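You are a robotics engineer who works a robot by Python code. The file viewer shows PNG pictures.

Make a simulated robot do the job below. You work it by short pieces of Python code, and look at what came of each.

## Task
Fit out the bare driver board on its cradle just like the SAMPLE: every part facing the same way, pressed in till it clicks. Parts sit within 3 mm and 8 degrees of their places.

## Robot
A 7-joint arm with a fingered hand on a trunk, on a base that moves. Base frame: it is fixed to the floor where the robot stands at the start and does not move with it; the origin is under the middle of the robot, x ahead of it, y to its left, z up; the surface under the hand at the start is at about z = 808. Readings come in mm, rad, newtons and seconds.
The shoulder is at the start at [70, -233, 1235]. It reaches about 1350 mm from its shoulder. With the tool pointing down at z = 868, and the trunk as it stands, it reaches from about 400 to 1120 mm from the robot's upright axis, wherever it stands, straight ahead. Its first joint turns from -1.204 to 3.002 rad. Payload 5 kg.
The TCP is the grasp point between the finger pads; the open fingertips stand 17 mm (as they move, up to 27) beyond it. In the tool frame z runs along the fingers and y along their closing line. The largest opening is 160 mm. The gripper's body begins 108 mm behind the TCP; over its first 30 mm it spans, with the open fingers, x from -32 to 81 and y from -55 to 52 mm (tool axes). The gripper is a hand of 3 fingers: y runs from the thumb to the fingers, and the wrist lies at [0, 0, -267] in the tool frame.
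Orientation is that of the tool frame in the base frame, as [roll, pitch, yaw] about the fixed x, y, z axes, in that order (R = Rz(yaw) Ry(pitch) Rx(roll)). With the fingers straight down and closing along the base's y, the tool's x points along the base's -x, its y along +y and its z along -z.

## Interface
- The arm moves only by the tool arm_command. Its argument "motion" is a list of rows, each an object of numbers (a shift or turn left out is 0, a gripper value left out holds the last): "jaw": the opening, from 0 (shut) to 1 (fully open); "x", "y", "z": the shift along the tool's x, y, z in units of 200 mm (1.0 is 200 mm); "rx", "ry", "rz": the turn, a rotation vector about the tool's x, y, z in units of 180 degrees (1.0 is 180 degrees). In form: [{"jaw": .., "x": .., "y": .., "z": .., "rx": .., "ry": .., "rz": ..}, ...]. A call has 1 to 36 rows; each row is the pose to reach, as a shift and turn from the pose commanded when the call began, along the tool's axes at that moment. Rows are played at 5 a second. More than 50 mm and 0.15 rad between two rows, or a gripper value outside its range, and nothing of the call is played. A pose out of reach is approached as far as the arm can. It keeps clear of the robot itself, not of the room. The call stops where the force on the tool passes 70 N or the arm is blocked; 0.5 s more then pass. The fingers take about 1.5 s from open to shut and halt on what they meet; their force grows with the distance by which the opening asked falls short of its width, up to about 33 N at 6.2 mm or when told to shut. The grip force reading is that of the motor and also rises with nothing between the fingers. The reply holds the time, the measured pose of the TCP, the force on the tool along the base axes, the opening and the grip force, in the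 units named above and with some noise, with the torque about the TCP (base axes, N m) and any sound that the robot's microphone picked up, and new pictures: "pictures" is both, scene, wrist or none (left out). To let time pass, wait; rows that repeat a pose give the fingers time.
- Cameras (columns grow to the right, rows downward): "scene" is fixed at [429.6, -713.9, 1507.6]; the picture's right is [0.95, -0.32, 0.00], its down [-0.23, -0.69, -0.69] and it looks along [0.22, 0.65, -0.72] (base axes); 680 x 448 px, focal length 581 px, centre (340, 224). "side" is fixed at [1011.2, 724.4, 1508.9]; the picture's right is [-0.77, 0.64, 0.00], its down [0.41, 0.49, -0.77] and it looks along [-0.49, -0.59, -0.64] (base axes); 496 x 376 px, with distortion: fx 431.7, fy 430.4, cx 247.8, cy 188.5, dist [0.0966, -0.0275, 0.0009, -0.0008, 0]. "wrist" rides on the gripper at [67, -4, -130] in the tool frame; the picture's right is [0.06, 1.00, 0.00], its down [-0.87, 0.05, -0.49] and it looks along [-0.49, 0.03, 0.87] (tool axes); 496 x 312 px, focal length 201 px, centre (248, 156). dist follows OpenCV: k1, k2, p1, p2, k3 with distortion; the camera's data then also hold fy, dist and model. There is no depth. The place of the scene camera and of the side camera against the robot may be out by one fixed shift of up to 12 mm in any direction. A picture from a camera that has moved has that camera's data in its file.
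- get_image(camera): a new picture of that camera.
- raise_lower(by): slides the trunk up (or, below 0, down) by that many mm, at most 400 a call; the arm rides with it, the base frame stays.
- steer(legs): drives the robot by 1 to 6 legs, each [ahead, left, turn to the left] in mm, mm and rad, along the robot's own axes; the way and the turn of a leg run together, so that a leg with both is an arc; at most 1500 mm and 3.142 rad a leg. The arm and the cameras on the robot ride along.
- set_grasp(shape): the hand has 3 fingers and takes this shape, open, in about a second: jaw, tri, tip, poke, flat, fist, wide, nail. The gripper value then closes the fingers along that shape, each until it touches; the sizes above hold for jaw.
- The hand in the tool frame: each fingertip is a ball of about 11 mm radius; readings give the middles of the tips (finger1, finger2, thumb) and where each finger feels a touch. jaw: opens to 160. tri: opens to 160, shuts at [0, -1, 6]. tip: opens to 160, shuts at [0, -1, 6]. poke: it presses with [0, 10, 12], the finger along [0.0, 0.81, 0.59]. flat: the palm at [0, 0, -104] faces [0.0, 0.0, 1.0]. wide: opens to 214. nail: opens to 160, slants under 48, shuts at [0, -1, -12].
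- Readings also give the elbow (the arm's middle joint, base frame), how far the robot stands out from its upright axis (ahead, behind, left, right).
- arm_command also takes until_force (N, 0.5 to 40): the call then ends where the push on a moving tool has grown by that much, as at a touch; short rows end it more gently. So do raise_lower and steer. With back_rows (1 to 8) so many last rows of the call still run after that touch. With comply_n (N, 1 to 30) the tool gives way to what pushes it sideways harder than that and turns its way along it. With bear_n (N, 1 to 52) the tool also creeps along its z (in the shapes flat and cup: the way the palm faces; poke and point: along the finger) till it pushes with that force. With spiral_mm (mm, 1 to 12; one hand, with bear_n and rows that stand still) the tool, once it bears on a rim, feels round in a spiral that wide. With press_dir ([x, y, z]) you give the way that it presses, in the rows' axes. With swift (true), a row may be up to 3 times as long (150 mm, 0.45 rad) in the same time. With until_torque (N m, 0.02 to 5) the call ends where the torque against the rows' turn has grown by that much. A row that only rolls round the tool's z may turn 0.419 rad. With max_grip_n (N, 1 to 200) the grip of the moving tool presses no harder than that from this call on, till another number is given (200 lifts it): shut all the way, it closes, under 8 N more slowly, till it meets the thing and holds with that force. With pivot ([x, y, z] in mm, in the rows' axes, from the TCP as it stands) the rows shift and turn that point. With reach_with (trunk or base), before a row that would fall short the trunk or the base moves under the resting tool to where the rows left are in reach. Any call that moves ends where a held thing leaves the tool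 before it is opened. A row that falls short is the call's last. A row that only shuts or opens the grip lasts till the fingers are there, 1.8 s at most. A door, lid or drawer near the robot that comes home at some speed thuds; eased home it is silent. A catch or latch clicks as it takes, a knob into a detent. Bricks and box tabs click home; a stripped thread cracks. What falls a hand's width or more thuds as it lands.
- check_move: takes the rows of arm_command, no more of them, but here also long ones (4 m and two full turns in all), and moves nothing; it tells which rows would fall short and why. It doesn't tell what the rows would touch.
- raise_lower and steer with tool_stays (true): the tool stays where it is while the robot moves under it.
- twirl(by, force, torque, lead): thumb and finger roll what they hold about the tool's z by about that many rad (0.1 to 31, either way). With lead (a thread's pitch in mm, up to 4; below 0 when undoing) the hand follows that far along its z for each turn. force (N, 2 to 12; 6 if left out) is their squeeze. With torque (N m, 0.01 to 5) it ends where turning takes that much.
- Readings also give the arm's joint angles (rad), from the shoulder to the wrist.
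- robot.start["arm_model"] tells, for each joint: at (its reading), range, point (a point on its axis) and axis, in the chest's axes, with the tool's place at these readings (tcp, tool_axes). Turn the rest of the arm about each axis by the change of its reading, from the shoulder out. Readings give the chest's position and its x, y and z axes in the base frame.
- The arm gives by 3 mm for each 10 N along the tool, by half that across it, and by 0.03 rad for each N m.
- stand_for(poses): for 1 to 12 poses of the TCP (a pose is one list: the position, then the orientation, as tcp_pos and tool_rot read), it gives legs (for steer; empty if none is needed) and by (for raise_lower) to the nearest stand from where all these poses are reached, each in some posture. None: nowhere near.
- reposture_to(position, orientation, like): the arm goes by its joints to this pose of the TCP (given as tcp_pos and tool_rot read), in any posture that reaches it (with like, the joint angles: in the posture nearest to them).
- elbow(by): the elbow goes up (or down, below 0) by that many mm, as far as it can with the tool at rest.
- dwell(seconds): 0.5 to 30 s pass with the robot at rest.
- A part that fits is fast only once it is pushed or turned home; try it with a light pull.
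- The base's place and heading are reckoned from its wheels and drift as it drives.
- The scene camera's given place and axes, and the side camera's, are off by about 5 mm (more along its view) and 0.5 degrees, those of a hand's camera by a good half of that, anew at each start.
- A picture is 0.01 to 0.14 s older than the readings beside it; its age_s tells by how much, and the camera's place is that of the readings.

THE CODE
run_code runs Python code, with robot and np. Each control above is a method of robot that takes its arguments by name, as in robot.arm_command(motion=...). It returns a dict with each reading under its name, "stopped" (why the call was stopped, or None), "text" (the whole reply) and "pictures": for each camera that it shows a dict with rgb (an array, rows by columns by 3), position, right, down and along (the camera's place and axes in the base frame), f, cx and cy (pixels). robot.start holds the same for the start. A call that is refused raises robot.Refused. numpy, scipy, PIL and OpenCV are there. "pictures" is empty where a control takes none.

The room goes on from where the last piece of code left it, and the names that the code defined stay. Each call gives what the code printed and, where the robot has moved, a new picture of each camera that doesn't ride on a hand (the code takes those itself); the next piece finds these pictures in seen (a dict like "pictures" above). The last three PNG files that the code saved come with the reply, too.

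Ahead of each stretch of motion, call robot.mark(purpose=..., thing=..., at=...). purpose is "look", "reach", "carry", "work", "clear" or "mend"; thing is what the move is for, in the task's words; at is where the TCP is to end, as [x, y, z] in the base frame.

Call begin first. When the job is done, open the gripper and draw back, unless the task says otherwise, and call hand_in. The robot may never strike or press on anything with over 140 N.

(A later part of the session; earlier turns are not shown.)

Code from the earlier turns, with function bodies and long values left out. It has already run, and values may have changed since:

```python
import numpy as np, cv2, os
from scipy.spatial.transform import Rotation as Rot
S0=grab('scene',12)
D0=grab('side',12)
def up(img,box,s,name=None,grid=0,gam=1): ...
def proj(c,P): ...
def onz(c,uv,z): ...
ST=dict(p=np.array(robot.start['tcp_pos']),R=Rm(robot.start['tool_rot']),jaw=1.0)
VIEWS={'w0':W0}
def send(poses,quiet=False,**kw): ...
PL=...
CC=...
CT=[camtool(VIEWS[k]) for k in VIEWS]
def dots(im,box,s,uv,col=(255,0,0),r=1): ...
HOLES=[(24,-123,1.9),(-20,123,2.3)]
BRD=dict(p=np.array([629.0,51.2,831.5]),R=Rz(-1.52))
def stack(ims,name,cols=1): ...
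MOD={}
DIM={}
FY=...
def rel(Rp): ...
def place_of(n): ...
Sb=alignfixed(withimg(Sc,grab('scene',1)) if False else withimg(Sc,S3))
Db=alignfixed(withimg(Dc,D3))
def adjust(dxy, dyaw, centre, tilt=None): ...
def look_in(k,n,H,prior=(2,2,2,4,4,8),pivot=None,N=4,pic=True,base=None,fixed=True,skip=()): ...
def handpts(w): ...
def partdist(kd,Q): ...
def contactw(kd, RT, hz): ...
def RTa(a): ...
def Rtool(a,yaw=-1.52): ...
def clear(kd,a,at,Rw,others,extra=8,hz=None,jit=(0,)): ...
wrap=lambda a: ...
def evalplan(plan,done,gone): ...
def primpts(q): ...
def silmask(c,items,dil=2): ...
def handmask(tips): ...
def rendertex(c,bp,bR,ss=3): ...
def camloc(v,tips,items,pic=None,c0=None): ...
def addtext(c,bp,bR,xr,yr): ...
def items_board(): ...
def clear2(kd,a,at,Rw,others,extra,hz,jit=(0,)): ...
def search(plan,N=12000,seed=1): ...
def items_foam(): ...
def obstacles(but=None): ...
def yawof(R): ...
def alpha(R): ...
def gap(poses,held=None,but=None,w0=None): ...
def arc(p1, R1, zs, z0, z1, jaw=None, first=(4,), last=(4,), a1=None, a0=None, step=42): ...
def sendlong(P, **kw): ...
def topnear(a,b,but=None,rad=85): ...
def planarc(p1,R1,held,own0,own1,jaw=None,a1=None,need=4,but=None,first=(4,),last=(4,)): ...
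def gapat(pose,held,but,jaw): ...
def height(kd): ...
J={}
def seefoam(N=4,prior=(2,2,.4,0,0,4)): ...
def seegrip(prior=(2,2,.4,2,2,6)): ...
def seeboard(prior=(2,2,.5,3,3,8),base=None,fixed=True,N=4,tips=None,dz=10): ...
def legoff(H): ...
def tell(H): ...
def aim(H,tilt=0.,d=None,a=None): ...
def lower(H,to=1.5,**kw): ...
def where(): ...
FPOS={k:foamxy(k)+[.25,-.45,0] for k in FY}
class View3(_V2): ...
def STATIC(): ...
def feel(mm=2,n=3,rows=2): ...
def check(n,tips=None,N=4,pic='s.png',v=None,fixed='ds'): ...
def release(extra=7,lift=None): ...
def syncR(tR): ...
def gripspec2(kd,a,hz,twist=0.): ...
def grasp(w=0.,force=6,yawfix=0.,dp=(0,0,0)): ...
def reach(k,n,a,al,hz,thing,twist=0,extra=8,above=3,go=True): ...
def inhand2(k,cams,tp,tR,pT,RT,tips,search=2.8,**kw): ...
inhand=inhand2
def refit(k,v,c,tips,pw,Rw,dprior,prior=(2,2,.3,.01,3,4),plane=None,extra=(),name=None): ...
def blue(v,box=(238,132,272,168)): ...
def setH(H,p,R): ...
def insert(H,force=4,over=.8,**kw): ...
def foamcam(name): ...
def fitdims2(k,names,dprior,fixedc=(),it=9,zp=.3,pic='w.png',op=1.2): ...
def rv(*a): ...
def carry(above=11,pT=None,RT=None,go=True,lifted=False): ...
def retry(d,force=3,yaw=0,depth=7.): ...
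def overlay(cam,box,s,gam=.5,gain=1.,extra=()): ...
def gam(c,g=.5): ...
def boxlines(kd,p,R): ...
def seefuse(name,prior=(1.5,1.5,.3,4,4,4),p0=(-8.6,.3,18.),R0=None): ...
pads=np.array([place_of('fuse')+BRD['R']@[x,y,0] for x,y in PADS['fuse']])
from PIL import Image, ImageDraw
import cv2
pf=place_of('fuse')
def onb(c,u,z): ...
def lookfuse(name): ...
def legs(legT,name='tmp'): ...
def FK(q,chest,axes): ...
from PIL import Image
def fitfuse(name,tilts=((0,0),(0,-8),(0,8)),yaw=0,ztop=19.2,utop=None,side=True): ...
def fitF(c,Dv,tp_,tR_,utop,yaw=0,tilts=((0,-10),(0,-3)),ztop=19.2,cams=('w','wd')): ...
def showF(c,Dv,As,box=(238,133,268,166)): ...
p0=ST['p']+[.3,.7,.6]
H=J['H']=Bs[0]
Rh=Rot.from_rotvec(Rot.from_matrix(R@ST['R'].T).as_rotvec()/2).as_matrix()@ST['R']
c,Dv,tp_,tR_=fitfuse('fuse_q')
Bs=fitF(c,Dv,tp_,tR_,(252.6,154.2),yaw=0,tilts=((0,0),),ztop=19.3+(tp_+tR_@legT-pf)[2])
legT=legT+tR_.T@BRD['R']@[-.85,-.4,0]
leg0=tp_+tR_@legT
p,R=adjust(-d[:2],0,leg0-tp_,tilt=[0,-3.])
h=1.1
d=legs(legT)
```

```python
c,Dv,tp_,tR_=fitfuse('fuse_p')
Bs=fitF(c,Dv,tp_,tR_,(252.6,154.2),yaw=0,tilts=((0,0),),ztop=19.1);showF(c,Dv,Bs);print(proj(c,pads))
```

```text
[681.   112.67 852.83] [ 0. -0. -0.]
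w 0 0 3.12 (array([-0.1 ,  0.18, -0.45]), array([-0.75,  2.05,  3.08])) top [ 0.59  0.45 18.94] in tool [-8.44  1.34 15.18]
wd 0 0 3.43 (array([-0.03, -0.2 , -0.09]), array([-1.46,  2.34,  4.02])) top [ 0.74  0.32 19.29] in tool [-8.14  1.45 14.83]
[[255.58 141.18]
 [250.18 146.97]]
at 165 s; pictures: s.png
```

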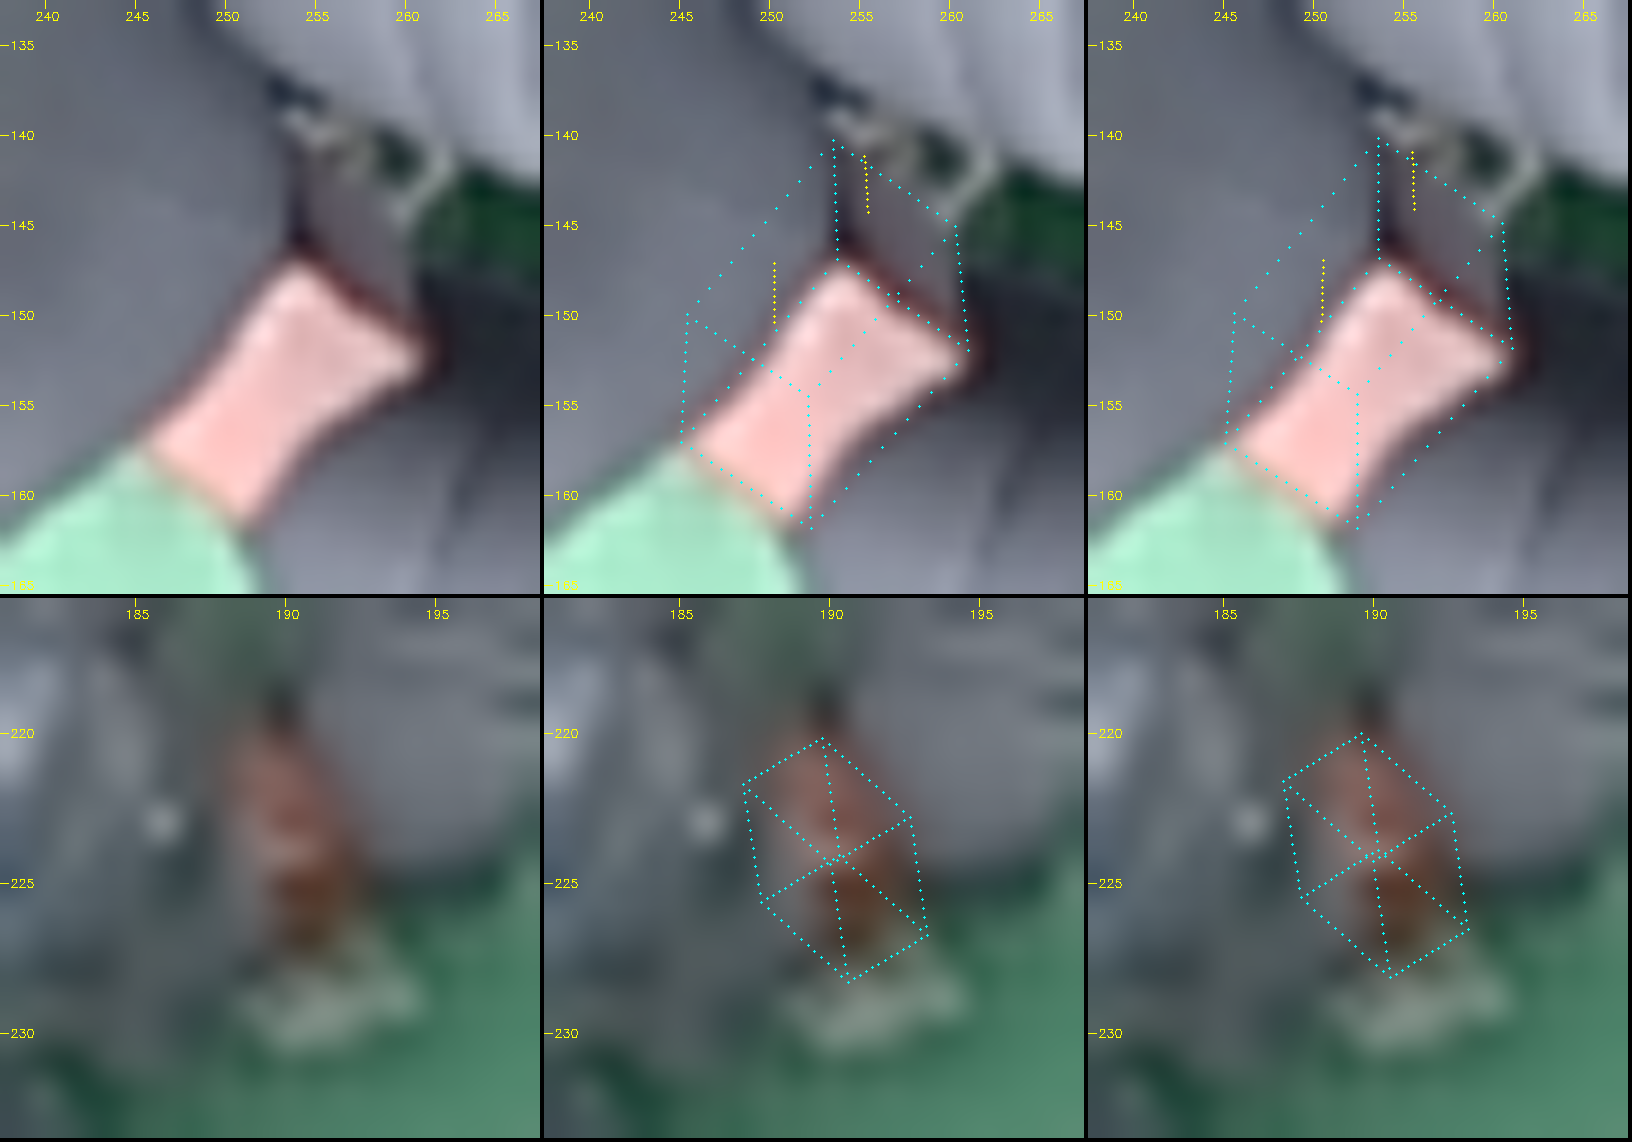

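```python
H=J['H']=Bs[0];leg0=H['pw']+H['Rw']@[0,0,-6.35];legT=tR_.T@(leg0-tp_)
p,R=adjust(np.array([-.15,-.2]),-2.5,leg0-tp_)
J['r']=send([(p-[0,0,z],R,None) for z in (.2,.9,1.6,2.4,3.2,4.)],until_force=3.8);print(J['r']['fingertips']);d=legs(legT)
```

```text
t 166.5 tcp [680.1, 112.0, 853.6] err [-0.49 -0.2   4.77] rot err deg [ 0.01 -0.03 -0.3 ] F [0.1, -0.4, 0.1] T [-0.01, -0.03, 0.0] w 0.0 ff 6.2 stop stopped in row 5: the force on the tool changed by as much as was asked; the commanded pose now lies on the row's line, as far along as the tool got
   | touch: [-, [-9.9, 5.0, 6.8], [-6.2, -3.5, 5.2]]
   | joints allow a turn about the tool's z of: [3.491, -2.618]
   | stopped in row 5: the force on the tool changed by as much as was asked; the commanded pose now lies on the row's line, as far along as the tool got
[[14.8, 6.1, 4.7], [-14.9, 10.4, 6.9], [-0.1, -9.6, 3.9]]
tool [680.37 112.01 852.75] err [-0.22 -0.19  3.92]
legs [-0.47 -0.15 -0.36]
at 166 s; pictures: scene, side
```

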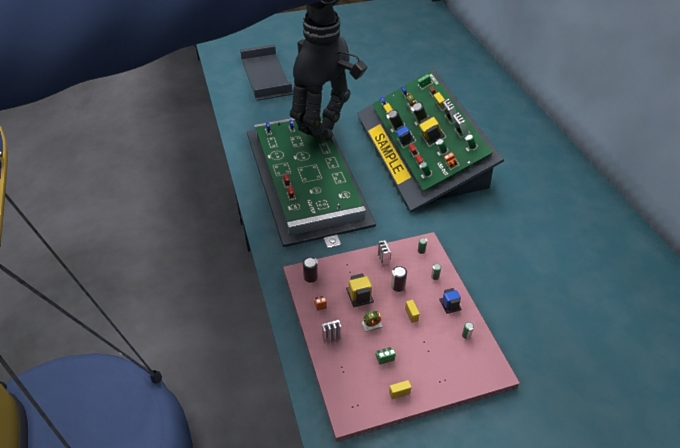

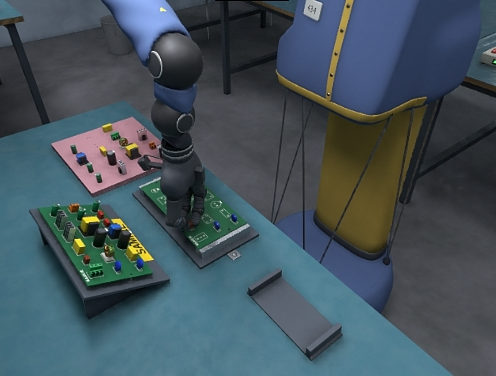

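```python
print(list(VIEWS))
def rectb(c,centre,half=12,s=16,z=0):
    g=np.arange(-half,half,1/s);X,Y=np.meshgrid(g,g[::-1]);Pw=centre+np.c_[X.ravel(),Y.ravel(),np.full(X.size,z)]@BRD['R'].T
    u=proj(c,Pw).reshape(*X.shape,2).astype(np.float32);return cv2.remap(c['rgbf'].astype(np.float32),u[...,0],u[...,1],cv2.INTER_CUBIC)
ims=[]
for nm in [k for k in VIEWS if k.endswith('_c') or k.startswith('disc') and '_b' in k][:8]:
    v=VIEWS[nm]
    try:c,msg=camloc(v,[[15,15,5],[-15,15,6],[0,-16,5]],items_board())
    except Exception as e:print(nm,e);continue
    im=Image.fromarray(np.clip(rectb(c,pf)*1.1,0,255).astype(np.uint8));dr=ImageDraw.Draw(im);dr.text((4,4),nm)
    for y in (-3.5,3.5):dr.ellipse([192-2,192-y*16-2,192+2,192-y*16+2],fill=(255,0,0))
    ims.append(im)
W=Image.new('RGB',(384*4,384*2))
for i,im in enumerate(ims):W.paste(im,(i%4*384,i//4*384))
W.save('s.png')
for k,us in dict(fuse=[(352.05,406.55),(357.35,405.0)],disc2=[(439.3,381.4),(444.6,379.8)],disc1=[(341.3,366.65),(342.9,371.4)],red1=[(346.55,264.3),(349.55,271.8)]).items():
    a,b=[np.ravel(onz(Sb,u,FPOS[k][2])) for u in us];print(k,np.linalg.norm(a-b),(a+b)/2-FPOS[k],FY[k])
```

```text
['w0', 'w1', 'w2', 'w3', 'w4', 'w5', 'w6', 'w7', 'w8', 'w9', 'w10', 'w11', 'w12', 'w13', 'w14', 'w15', 'last', 'w16', 'red2_f', 'red2_g', 'redA_b23', 'redA_b24', 'redA_b26', 'redA_c', 'disc1_f', 'disc1_g', 'discB_b30', 'discB_b31', 'discB_c', 'disc2_f', 'disc2_g', 'discA_b36', 'discA_c', 'fuse_f', 'fuse_g', 'fuse_l', 'fuse_b43', 'fuse_b44', 'fuse_x', 'fuse_y', 'fuse_z', 'fuse_z2', 'fuse_z3', 'fuse_w', 'fuse_w2', 'fuse_v', 'tmp', 'fuse_u', 'fuse_t', 'fuse_s', 'fuse_r', 'fuse_q', 'fuse_p']
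fuse 7.071029120720961 [-0.58 -1.83  0.  ] 90
disc2 7.574092586683012 [-0.52 -2.08  0.  ] 90
disc1 7.331483208385177 [-0.48 -1.64  0.  ] 0
red1 15.404617161631021 [-0.72 -1.82  0.  ] 0
at 166 s; pictures: s.png
```

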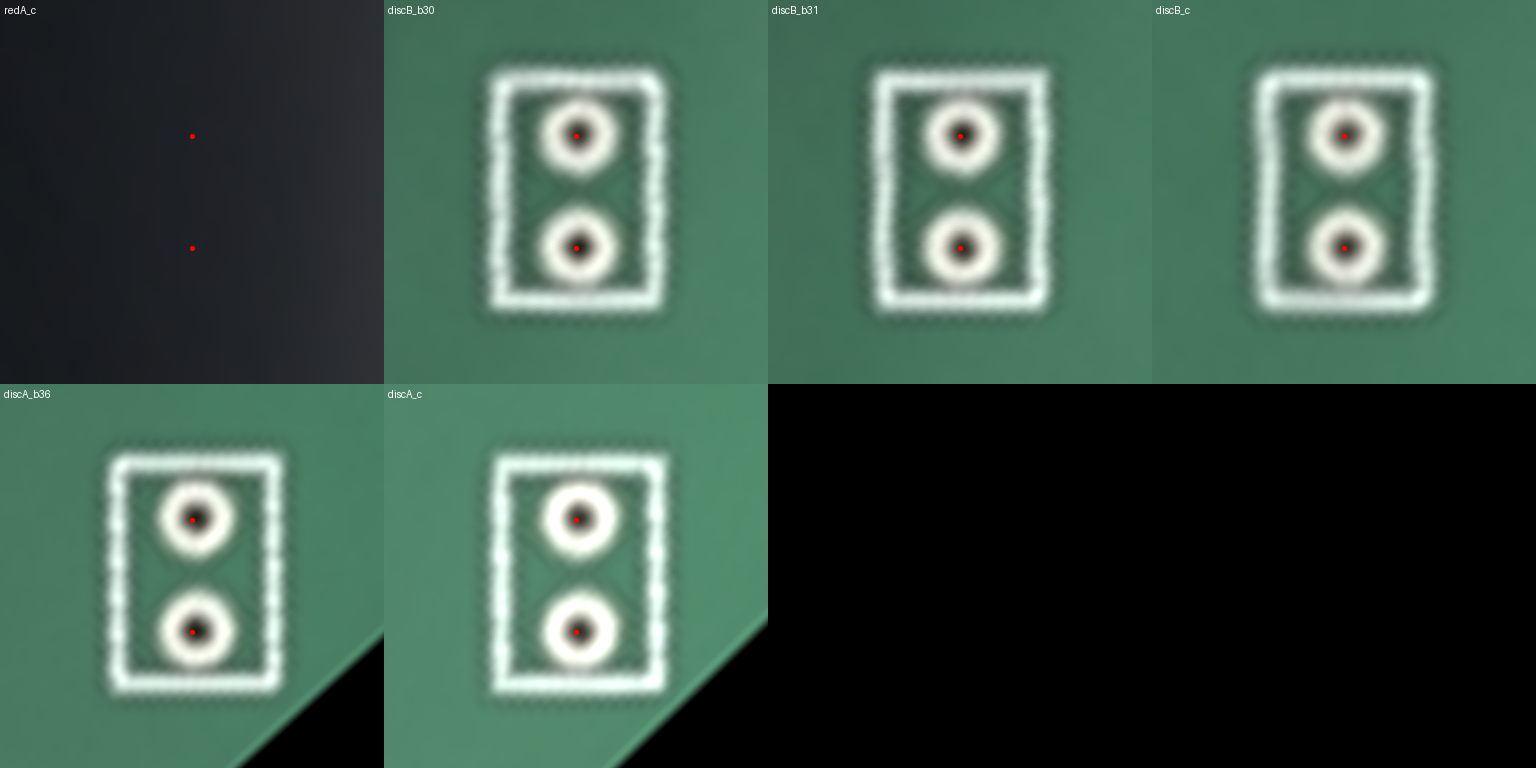

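```python
c,Dv,tp_,tR_=fitfuse('fuse_o');tips_=J['r']['fingertips'];out=[]
for zt in (17.5,18.5,19.5,20.5,21.5,22.5):
    R0_=tR_.T@BRD['R'];top=tR_.T@(np.ravel(onz(c,(252.8,154.4),831.5+zt))-tp_);p0_=top-R0_@[0,0,12.9]
    A=inhand('fuse',[gam(c),gam(Dv)],tp_,tR_,p0_,R0_,tips_,prior=(1.5,1.5,.05,8,8,8),pivot=(0,0,12),plane=(BRD['p'],BRD['R']),search=0,margin=2,tprior=.7);A.update(tp=tp_,tR=tR_)
    print(zt,round(A['e'],3),[round(float(np.sqrt(np.mean(V_.resid(MOD['fuse'](DIM['fuse']),A['pw'],A['Rw'])**2))),2) for V_ in A['V']],legoff(A));out.append(A)
showF(c,Dv,[out[1],out[4]])
a=Dv['rgbf'];ch=a[216:233,183:198,0]-a[216:233,183:198,1];print(np.round(ch).astype(int))
```

```text
[680.37 112.01 852.74] [-0.  0. -0.]
17.5 3.52 [3.35, 3.95] (array([ 0.17, -0.16, -1.87]), array([-1.08,  1.06, -3.86]))
18.5 3.535 [3.32, 4.08] (array([ 0.37, -0.3 , -0.89]), array([-0.62,  1.15, -3.23]))
19.5 3.529 [3.38, 3.91] (array([ 0.74, -0.66,  0.08]), array([-0.76,  0.79, -2.28]))
20.5 3.61 [3.45, 4.06] (array([ 1.2 , -0.74,  1.09]), array([ 0.17,  1.08, -4.5 ]))
21.5 3.64 [3.45, 4.17] (array([ 1.26, -0.89,  2.1 ]), array([ 0.8 ,  1.83, -3.81]))
22.5 3.711 [3.48, 4.29] (array([ 0.74, -0.82,  3.15]), array([ 1.83,  4.36, -3.76]))
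[[ -4  -3  -3  -5  -8 -10 -11 -10  -8  -6  -5  -5  -5  -5  -5]
 [ -4  -3  -3  -5  -8 -10 -10  -9  -7  -5  -4  -4  -5  -4  -5]
 [ -5  -4  -3  -5  -7  -9  -9  -8  -6  -5  -4  -4  -4  -4  -5]
 [ -5  -4  -3  -4  -5  -6  -5  -3  -3  -4  -4  -4  -4  -4  -5]
 [ -5  -5  -4  -4  -3  -1   4   6   2  -2  -4  -4  -4  -4  -5]
 [ -6  -5  -5  -4  -2   4  12  15  10   2  -2  -4  -4  -5  -6]
 [ -6  -5  -5  -5  -3   4  14  19  16   8   1  -3  -4  -5  -6]
 [ -6  -6  -6  -6  -5   0  10  18  18  11   3  -3  -5  -5  -7]
 [ -6  -6  -6  -7  -6  -2   6  15  18  12   3  -3  -6  -7 -10]
 [ -6  -6  -6  -7  -6  -4   3  12  15  10   1  -6  -9 -10 -15]
 [ -6  -6  -6  -6  -6  -4   1   8  11   6  -4 -12 -15 -17 -21]
 [ -6  -6  -6  -6  -6  -5  -1   4   5   0  -9 -16 -21 -24 -27]
 [ -7  -6  -6  -6  -7  -7  -4  -2  -3  -7 -12 -19 -24 -28 -31]
 [ -8  -7  -7  -7  -9 -10 -10  -9 -10 -12 -16 -21 -26 -30 -32]
 [-10  -9  -8  -9 -12 -14 -15 -15 -16 -17 -20 -24 -28 -32 -34]
 [-13 -13 -12 -13 -16 -18 -19 -20 -21 -24 -26 -28 -31 -34 -36]
 [-15 -17 -18 -19 -21 -22 -23 -25 -26 -28 -30 -32 -34 -36 -37]]
at 166 s; pictures: s.png
```

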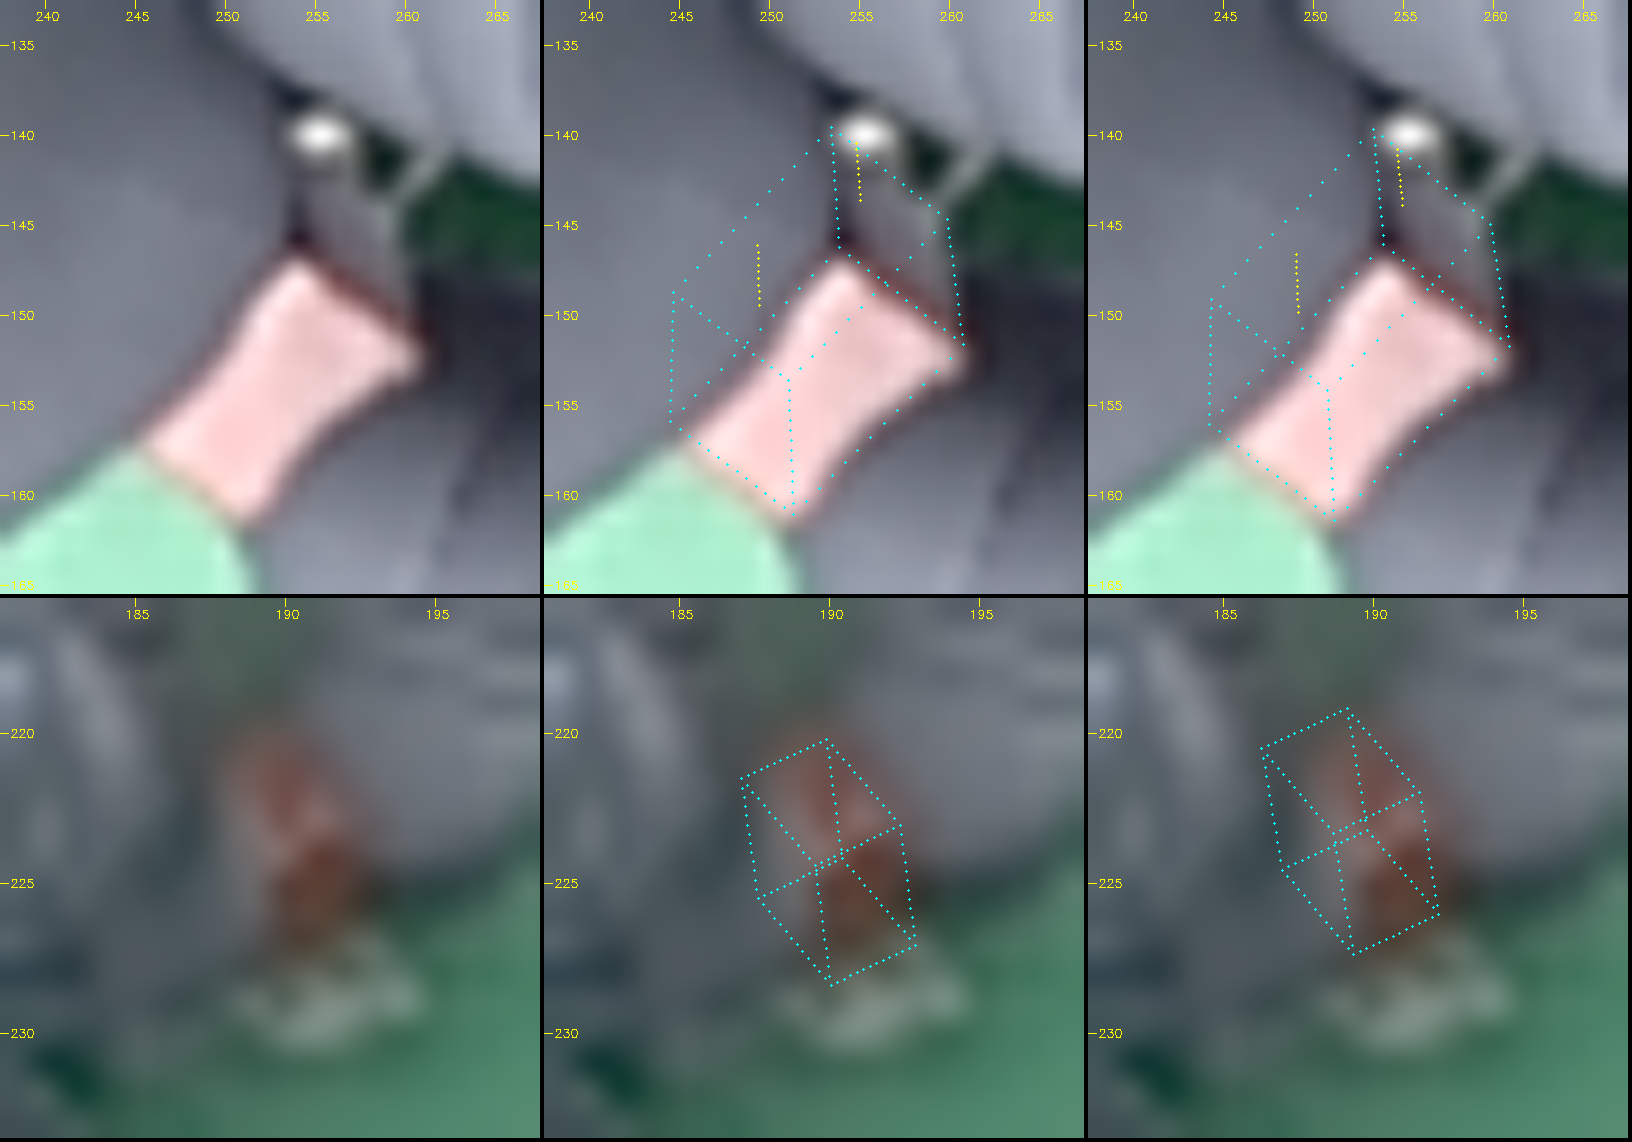

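```python
from scipy.ndimage import gaussian_filter
def nexttry(MISS,mu,sd=.7,rad=.55,arm=.4):
    g=np.arange(-3,3.01,.1);X,Y=np.meshgrid(g,g,indexing='ij');Pp=np.exp(-((X-mu[0])**2+(Y-mu[1])**2)/2/sd**2)
    for m in MISS:Pp*=1-.9*np.exp(-(np.hypot(X-m[0],Y-m[1])/rad)**4)
    S=gaussian_filter(Pp,np.hypot(arm,rad/2)/.1);i=np.unravel_index(S.argmax(),S.shape);return np.array([g[i[0]],g[i[1]]])
def peck(d,t,depth=2.9,force=2.5):
    p=ST['p']+BRD['R']@np.r_[t-d[:2],-d[2]]   # legs on the surface at the new spot
    P=[(ST['p']+[0,0,.7-min(d[2],0)],ST['R'],None),(p+[0,0,.7],ST['R'],None)]+[(p-[0,0,z],ST['R'],None) for z in (.2,1.1,2.,depth)]
    J['r']=send(P,quiet=True,until_force=force);r=J['r'];print(r['time_s'],'aim',t,'F',r['ft_force'],(r['stopped'] or '')[:16],r['fingertips'][1:],[l for l in r['text'].split('\n') if 'heard' in l])
    return legs(legT)
MISS=[np.array([-.1,.18]),np.array([-.47,-.15])];d=np.array([-.47,-.15,-.36]);ST['p']=tp_.copy()
legT=legT+tR_.T@[0,0,.2];d[2]+=.2
robot.mark(purpose='mend',thing=J['thing'],at=[float(x) for x in tp_-[0,0,3]])
for i in range(3):
    t=nexttry(MISS,(-.57,-.2));d=peck(d,t)
    if d[2]<-1.4:break
    MISS.append(d[:2])
```

```text
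168.4 aim [-1.  -0.5] F [-0.3, -0.1, 2.3] stopped in row 6 [[-14.9, 10.4, 6.9], [-0.1, -9.6, 3.9]] []
tool [680.17 111.98 852.65] err [0.33 0.3  2.64]
legs [-0.67 -0.19 -0.26]
169.9 aim [-0.8 -0.8] F [-0.4, 0.3, 1.2] stopped in row 5 [[-14.9, 10.4, 6.9], [-0.1, -9.6, 3.9]] []
tool [679.67 111.39 852.7 ] err [-0.35  0.02  2.69]
legs [-1.16 -0.79 -0.21]
171.8 aim [-0.1 -0.8] F [0.1, -0.4, 1.1] stopped in row 6 [[-14.9, 10.4, 6.9], [-0.1, -9.6, 3.9]] []
tool [680.74 112.07 852.79] err [0.01 0.71 2.78]
legs [-0.11 -0.1  -0.12]
at 172 s; pictures: scene, side
```

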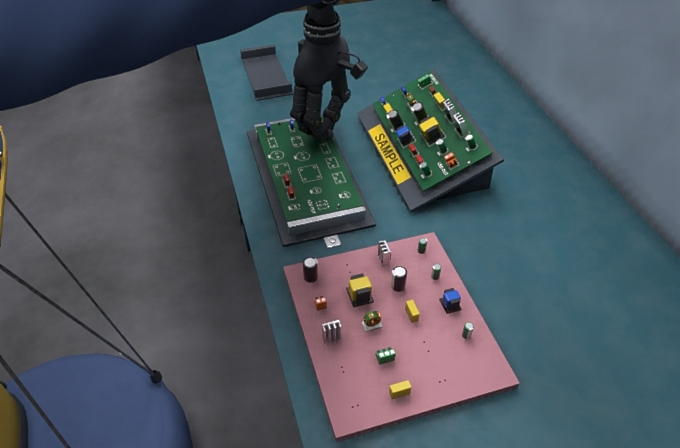

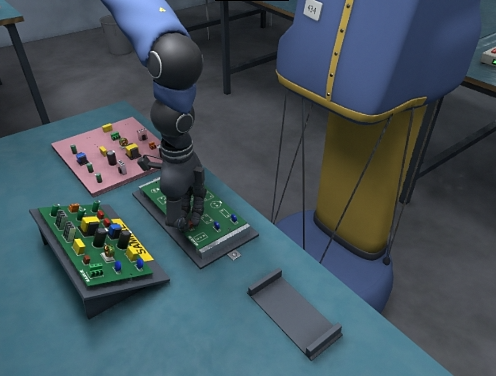

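```python
leg0=ST['p']+ST['R']@legT
p,R=adjust(np.array([-.2,-.05]),2.5,leg0-ST['p'])
robot.mark(purpose='work',thing=J['thing'],at=[float(x) for x in p-[0,0,3]])
J['r']=send([(p,R,0.),(p,R,0.)],max_grip_n=9);print(J['r']['fingertips'])
c,Dv,tp_,tR_=fitfuse('fuse_n')
Bs=fitF(c,Dv,tp_,tR_,(252.8,154.4),yaw=0,tilts=((0,0),),ztop=18.9);showF(c,Dv,Bs);print(proj(c,pads))
```

```text
t 172.6 tcp [681.8, 111.7, 853.7] err [ 1.01 -0.59  0.91] rot err deg [ 0.14 -0.02 -0.28] F [0.6, 0.0, 0.6] T [-0.01, -0.01, -0.02] w 0.0 ff 8.4 stop None
   | touch: [-, [-10.2, 5.1, 6.3], [-5.0, -1.9, 4.9]]
   | joints allow a turn about the tool's z of: [3.491, -2.618]
[[14.7, 4.8, 4.4], [-15.5, 10.5, 7.3], [-0.1, -9.6, 3.9]]
[680.9  111.78 852.59] [ 0.1  -0.51 -0.19]
w 0 0 3.43 (array([ 0.14,  0.03, -1.02]), array([ 1.55,  2.71, -1.34])) top [ 1.06 -0.5  18.35] in tool [-8.51  0.73 15.55]
wd 0 0 3.57 (array([ 0.6 , -0.33, -0.85]), array([ 0.47,  1.08, -1.43])) top [ 0.96 -0.49 18.55] in tool [-8.16  0.65 15.37]
[[254.82 141.85]
 [249.44 147.62]]
at 173 s; pictures: scene, side, s.png
```

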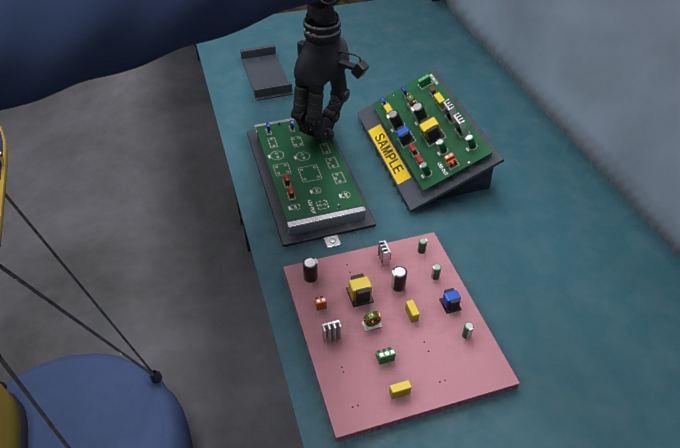

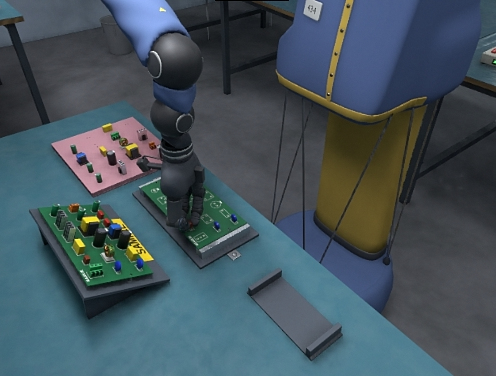

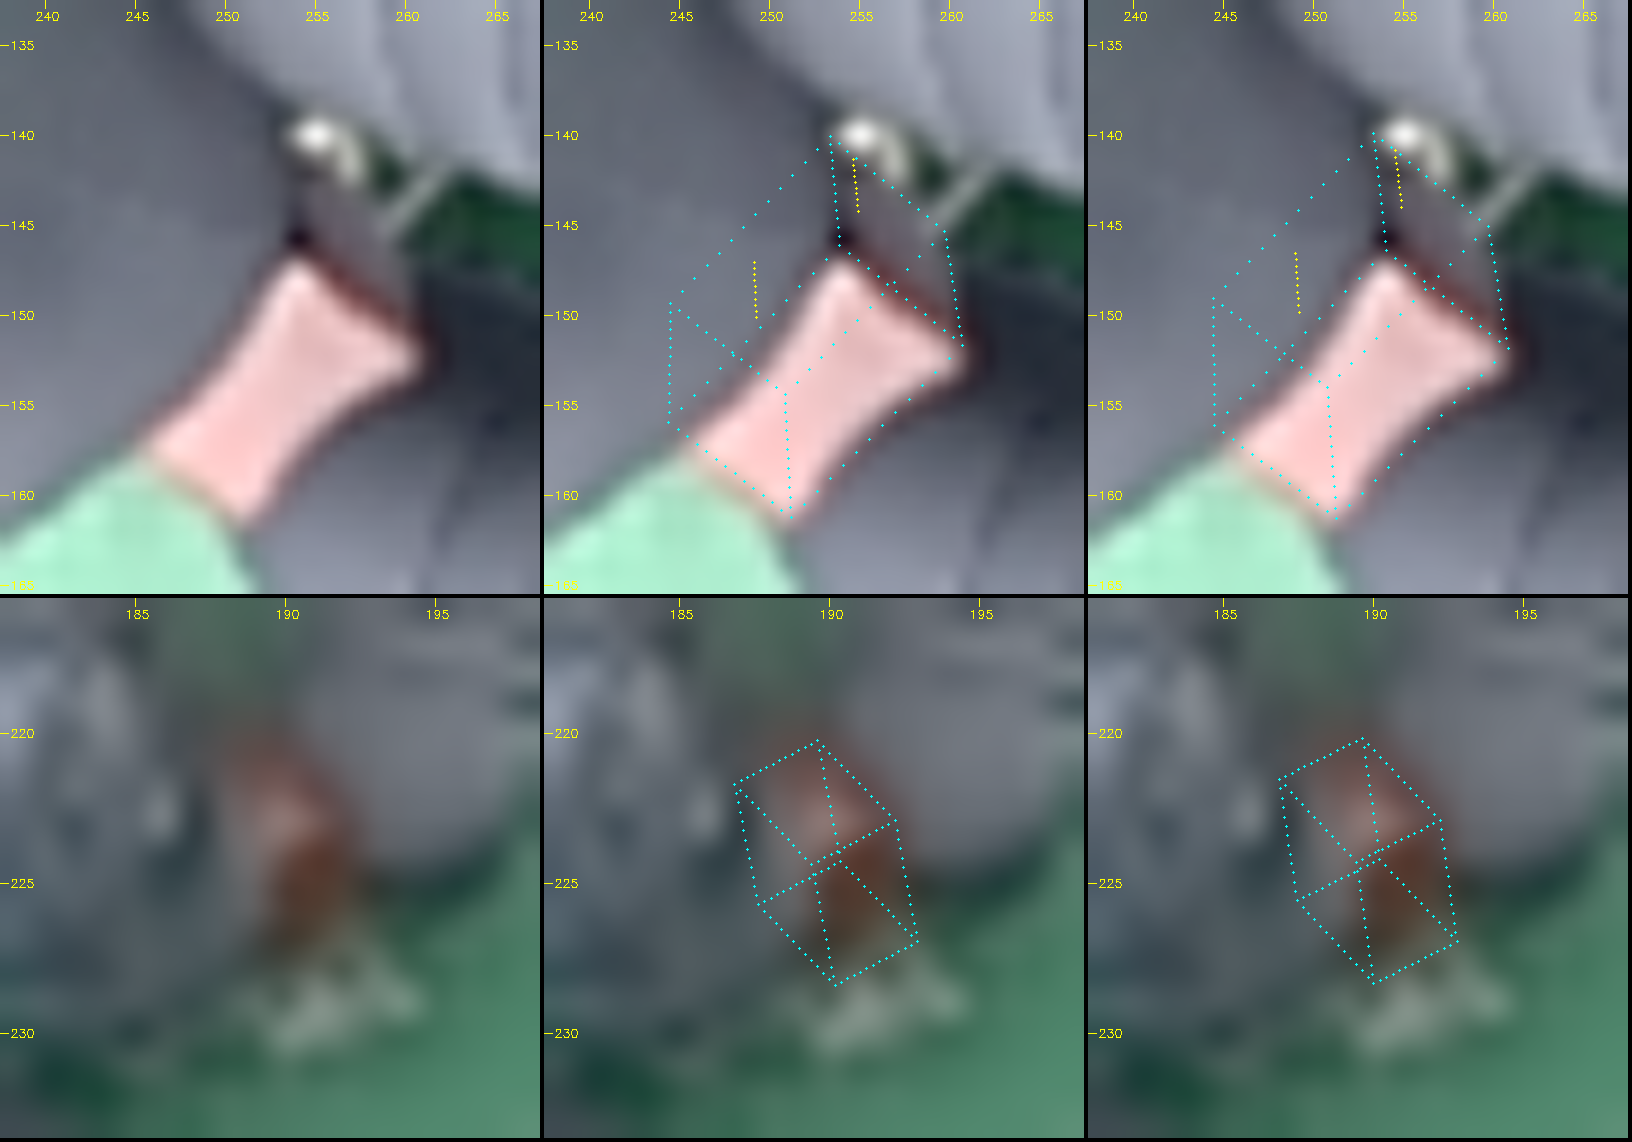

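```python
H=J['H']=Bs[0];leg0=H['pw']+H['Rw']@[0,0,-6.35];legT=tR_.T@(leg0-tp_)
p=ST['p']+[-.3,.2,0]
J['r']=r=send([(p-[0,0,z],ST['R'],None) for z in (.8,1.8,2.8,3.8,4.8)],until_force=6.);print(r['fingertips']);d=legs(legT)
```

```text
t 174.0 tcp [682.3, 112.4, 854.0] err [1.7  0.42 6.21] rot err deg [ 0.14 -0.02 -0.28] F [-0.5, -1.3, 2.6] T [0.02, 0.03, 0.02] w 0.0 ff 8.9 stop stopped in row 5: the force on the tool changed by as much as was asked; the commanded pose now lies on the row's line, as far along as the tool got
   | touch: [-, [-9.8, 4.5, 6.2], [-5.1, -2.0, 5.3]]
   | joints allow a turn about the tool's z of: [3.491, -2.618]
   | stopped in row 5: the force on the tool changed by as much as was asked; the commanded pose now lies on the row's line, as far along as the tool got
[[14.7, 4.8, 4.4], [-15.5, 10.5, 7.3], [-0.1, -9.6, 3.9]]
tool [681.31 112.15 852.36] err [0.72 0.17 4.57]
legs [ 0.56  0.42 -1.1 ]
at 174 s; pictures: scene, side
```

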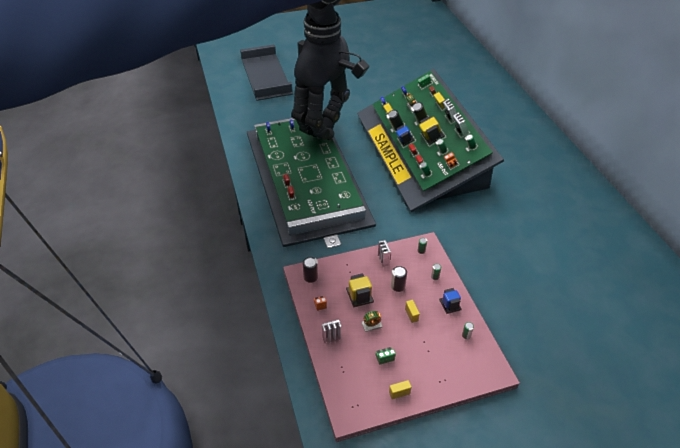

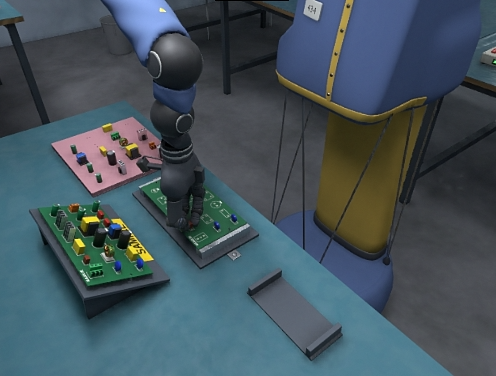

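```python
print(HOLES,BRD,CC if np.size(CC)<20 else '',CT if np.size(CT)<20 else '')
ims=[]
for c0,cb in ((S0,Sb),(D0,Db)):
    cc=dict(cb);cc['rgbf']=np.array(c0['rgbf'] if 'rgbf' in c0 else c0['rgb'],float)
    u=proj(cc,BRD['p'])[0].astype(int);box=(u[0]-80,u[1]-75,u[0]+80,u[1]+75);im=up(cc['rgbf']*1.3,box,5,None,20,.7)
    dots(im,box,5,proj(cc,np.array([place_of(n)-[0,0,2] for n in PL])),(255,255,0),2);dots(im,box,5,proj(cc,pads-[0,0,2]),(255,0,0),3);ims.append(im)
stack(ims,'s.png',2)
ims=[]
for nm in ['w4','w5','w6','w7','w8','w9']:
    ims.append(up(VIEWS[nm]['rgbf'],(0,0,496,312),1,None,100,1))
stack(ims,'t.png',3)
```

```text
Traceback (most recent call last):
  File "code119", line 1, in <module>
    print(HOLES,BRD,CC if np.size(CC)<20 else '',CT if np.size(CT)<20 else '')
                                                       ~~~~~~~^^^^
ValueError: setting an array element with a sequence. The requested array has an inhomogeneous shape after 3 dimensions. The detected shape was (4, 2, 3) + inhomogeneous part.
at 174 s; pictures: none, as the robot has not moved
```

```python
print(HOLES,BRD)
ims=[]
for c0,cb in ((S0,Sb),(D0,Db)):
    cc=dict(cb);cc['rgbf']=np.array(c0['rgbf'] if 'rgbf' in c0 else c0['rgb'],float)
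    u=proj(cc,BRD['p'])[0].astype(int);box=(u[0]-80,u[1]-75,u[0]+80,u[1]+75);im=up(cc['rgbf']*1.3,box,5,None,20,.7)
    dots(im,box,5,proj(cc,np.array([place_of(n)-[0,0,2] for n in PL])),(255,255,0),2);dots(im,box,5,proj(cc,pads-[0,0,2]),(255,0,0),3);ims.append(im)
stack(ims,'s.png',2)
ims=[]
for nm in ['w4','w5','w6','w7','w8','w9']:
    ims.append(up(VIEWS[nm]['rgbf'],(0,0,496,312),1,None,100,1))
stack(ims,'t.png',3)
```

```text
[(24, -123, 1.9), (-20, 123, 2.3)] {'p': array([629. ,  51.2, 831.5]), 'R': array([[ 1.  ,  0.03,  0.  ],
       [-0.03,  1.  , -0.  ],
       [-0.  ,  0.  ,  1.  ]])}
at 174 s; pictures: s.png, t.png
```

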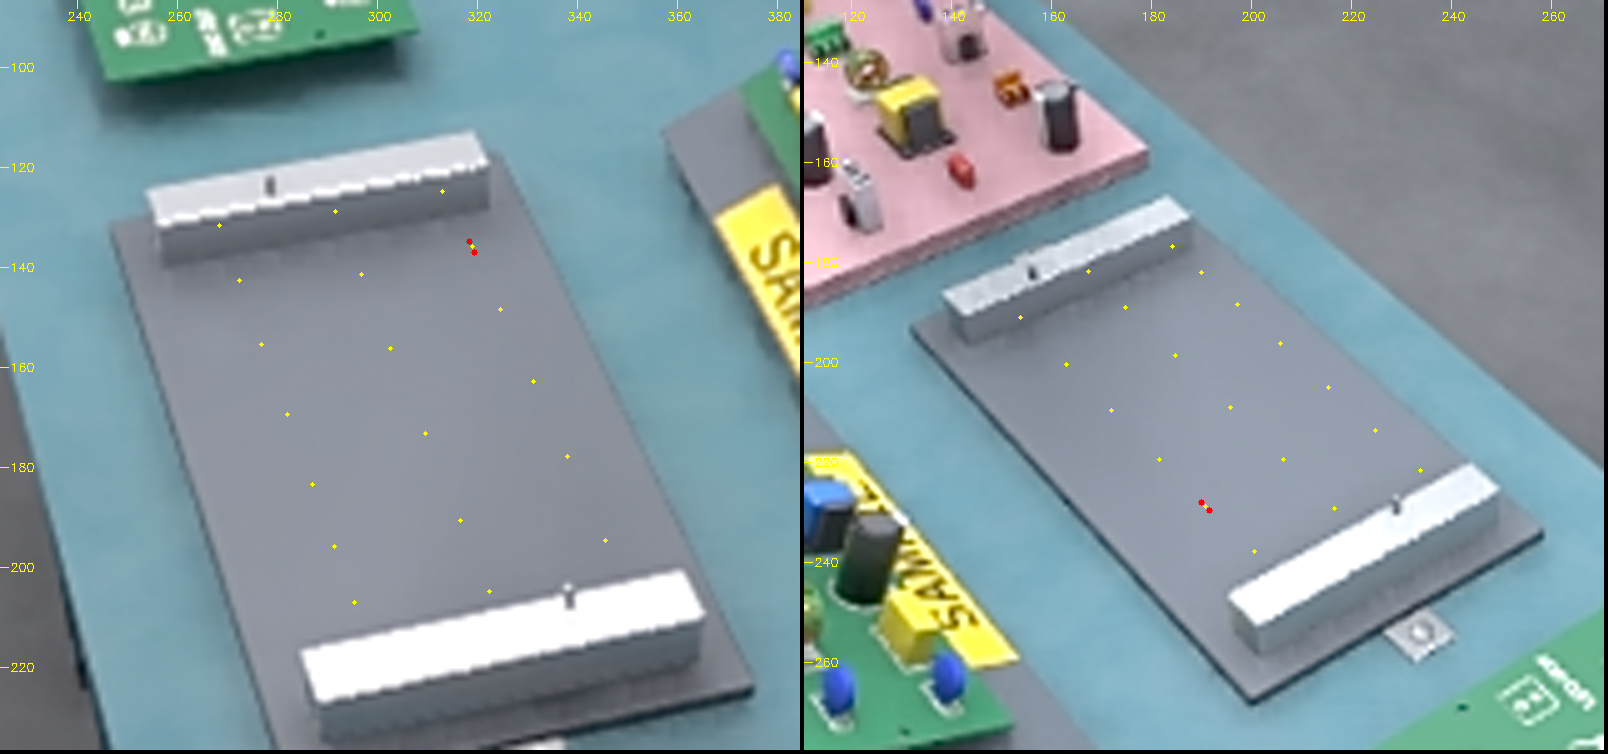

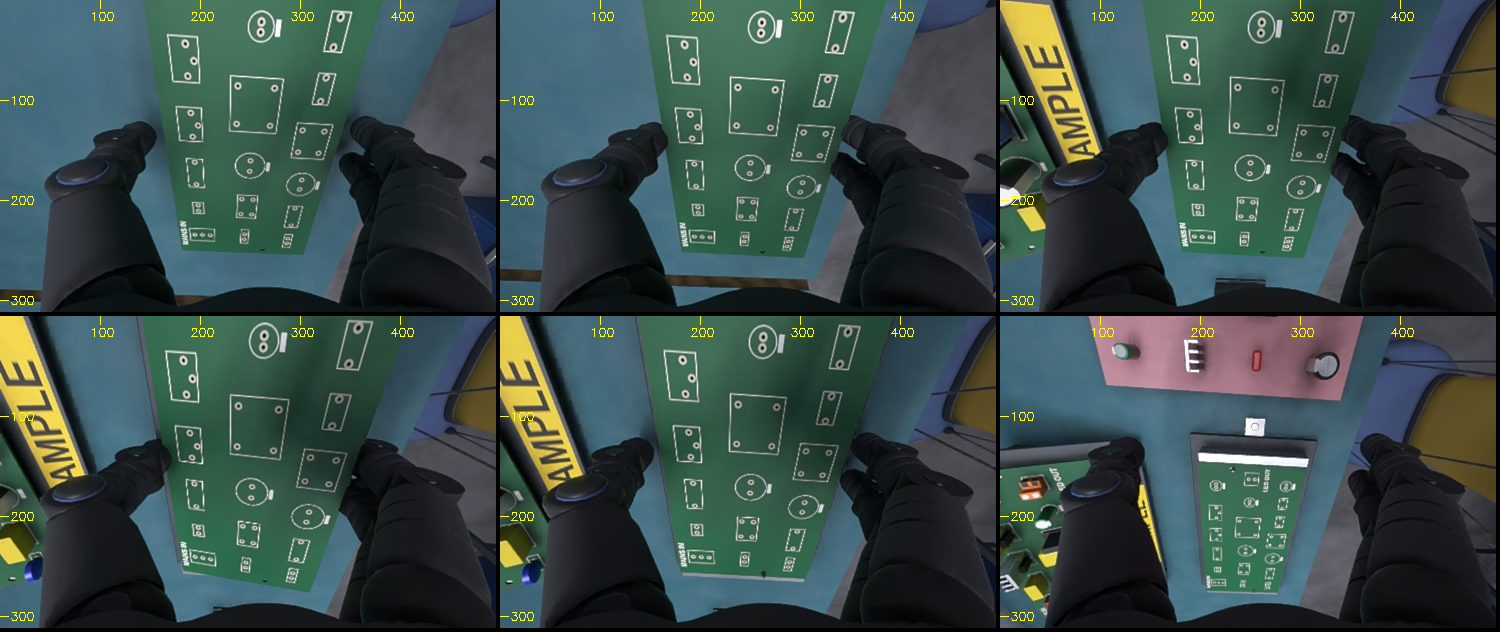

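```python
p0=ST['p']+[-.5,-.3,.4];robot.mark(purpose='mend',thing=J['thing'],at=[float(x) for x in p0])
J['r']=send([(p0,ST['R'],None),(p0,ST['R'],5.5/160),(p0,ST['R'],None)],max_grip_n=6);print(J['r']['fingertips'])
c,Dv,tp_,tR_=fitfuse('fuse_m');Image.open('s.png').save('t.png')
Bs=fitF(c,Dv,tp_,tR_,(252.3,154.6),yaw=0,tilts=((0,0),),ztop=18.7);showF(c,Dv,Bs);print(proj(c,pads))
```

```text
t 175.5 tcp [681.0, 113.1, 852.8] err [0.19 1.25 0.04] rot err deg [ 0.14 -0.02 -0.28] F [0.0, -0.1, -0.1] T [-0.05, -0.04, 0.03] w 4.8 ff 0.1 stop None
   | mean force: [-0.03, 0.32, 0.31]
   | joints allow a turn about the tool's z of: [3.491, -2.618]
[[14.8, 10.7, 6.2], [-14.5, 13.5, 6.8], [-0.3, -13.4, 4.5]]
[680.53 111.83 852.32] [-0.28 -0.02 -0.44]
w 0 0 3.57 (array([ 0.2 , -0.  , -0.23]), array([1.67, 1.38, 8.03])) top [ 0.7  -0.53 19.16] in tool [-8.28  0.59 14.47]
wd 0 0 3.66 (array([ 0.95, -0.58, -0.08]), array([-0.11, -0.79,  8.38])) top [ 0.68 -0.56 19.32] in tool [-7.68  0.43 14.32]
[[254.57 141.72]
 [249.18 147.51]]
at 175 s; pictures: scene, side, t.png, s.png
```

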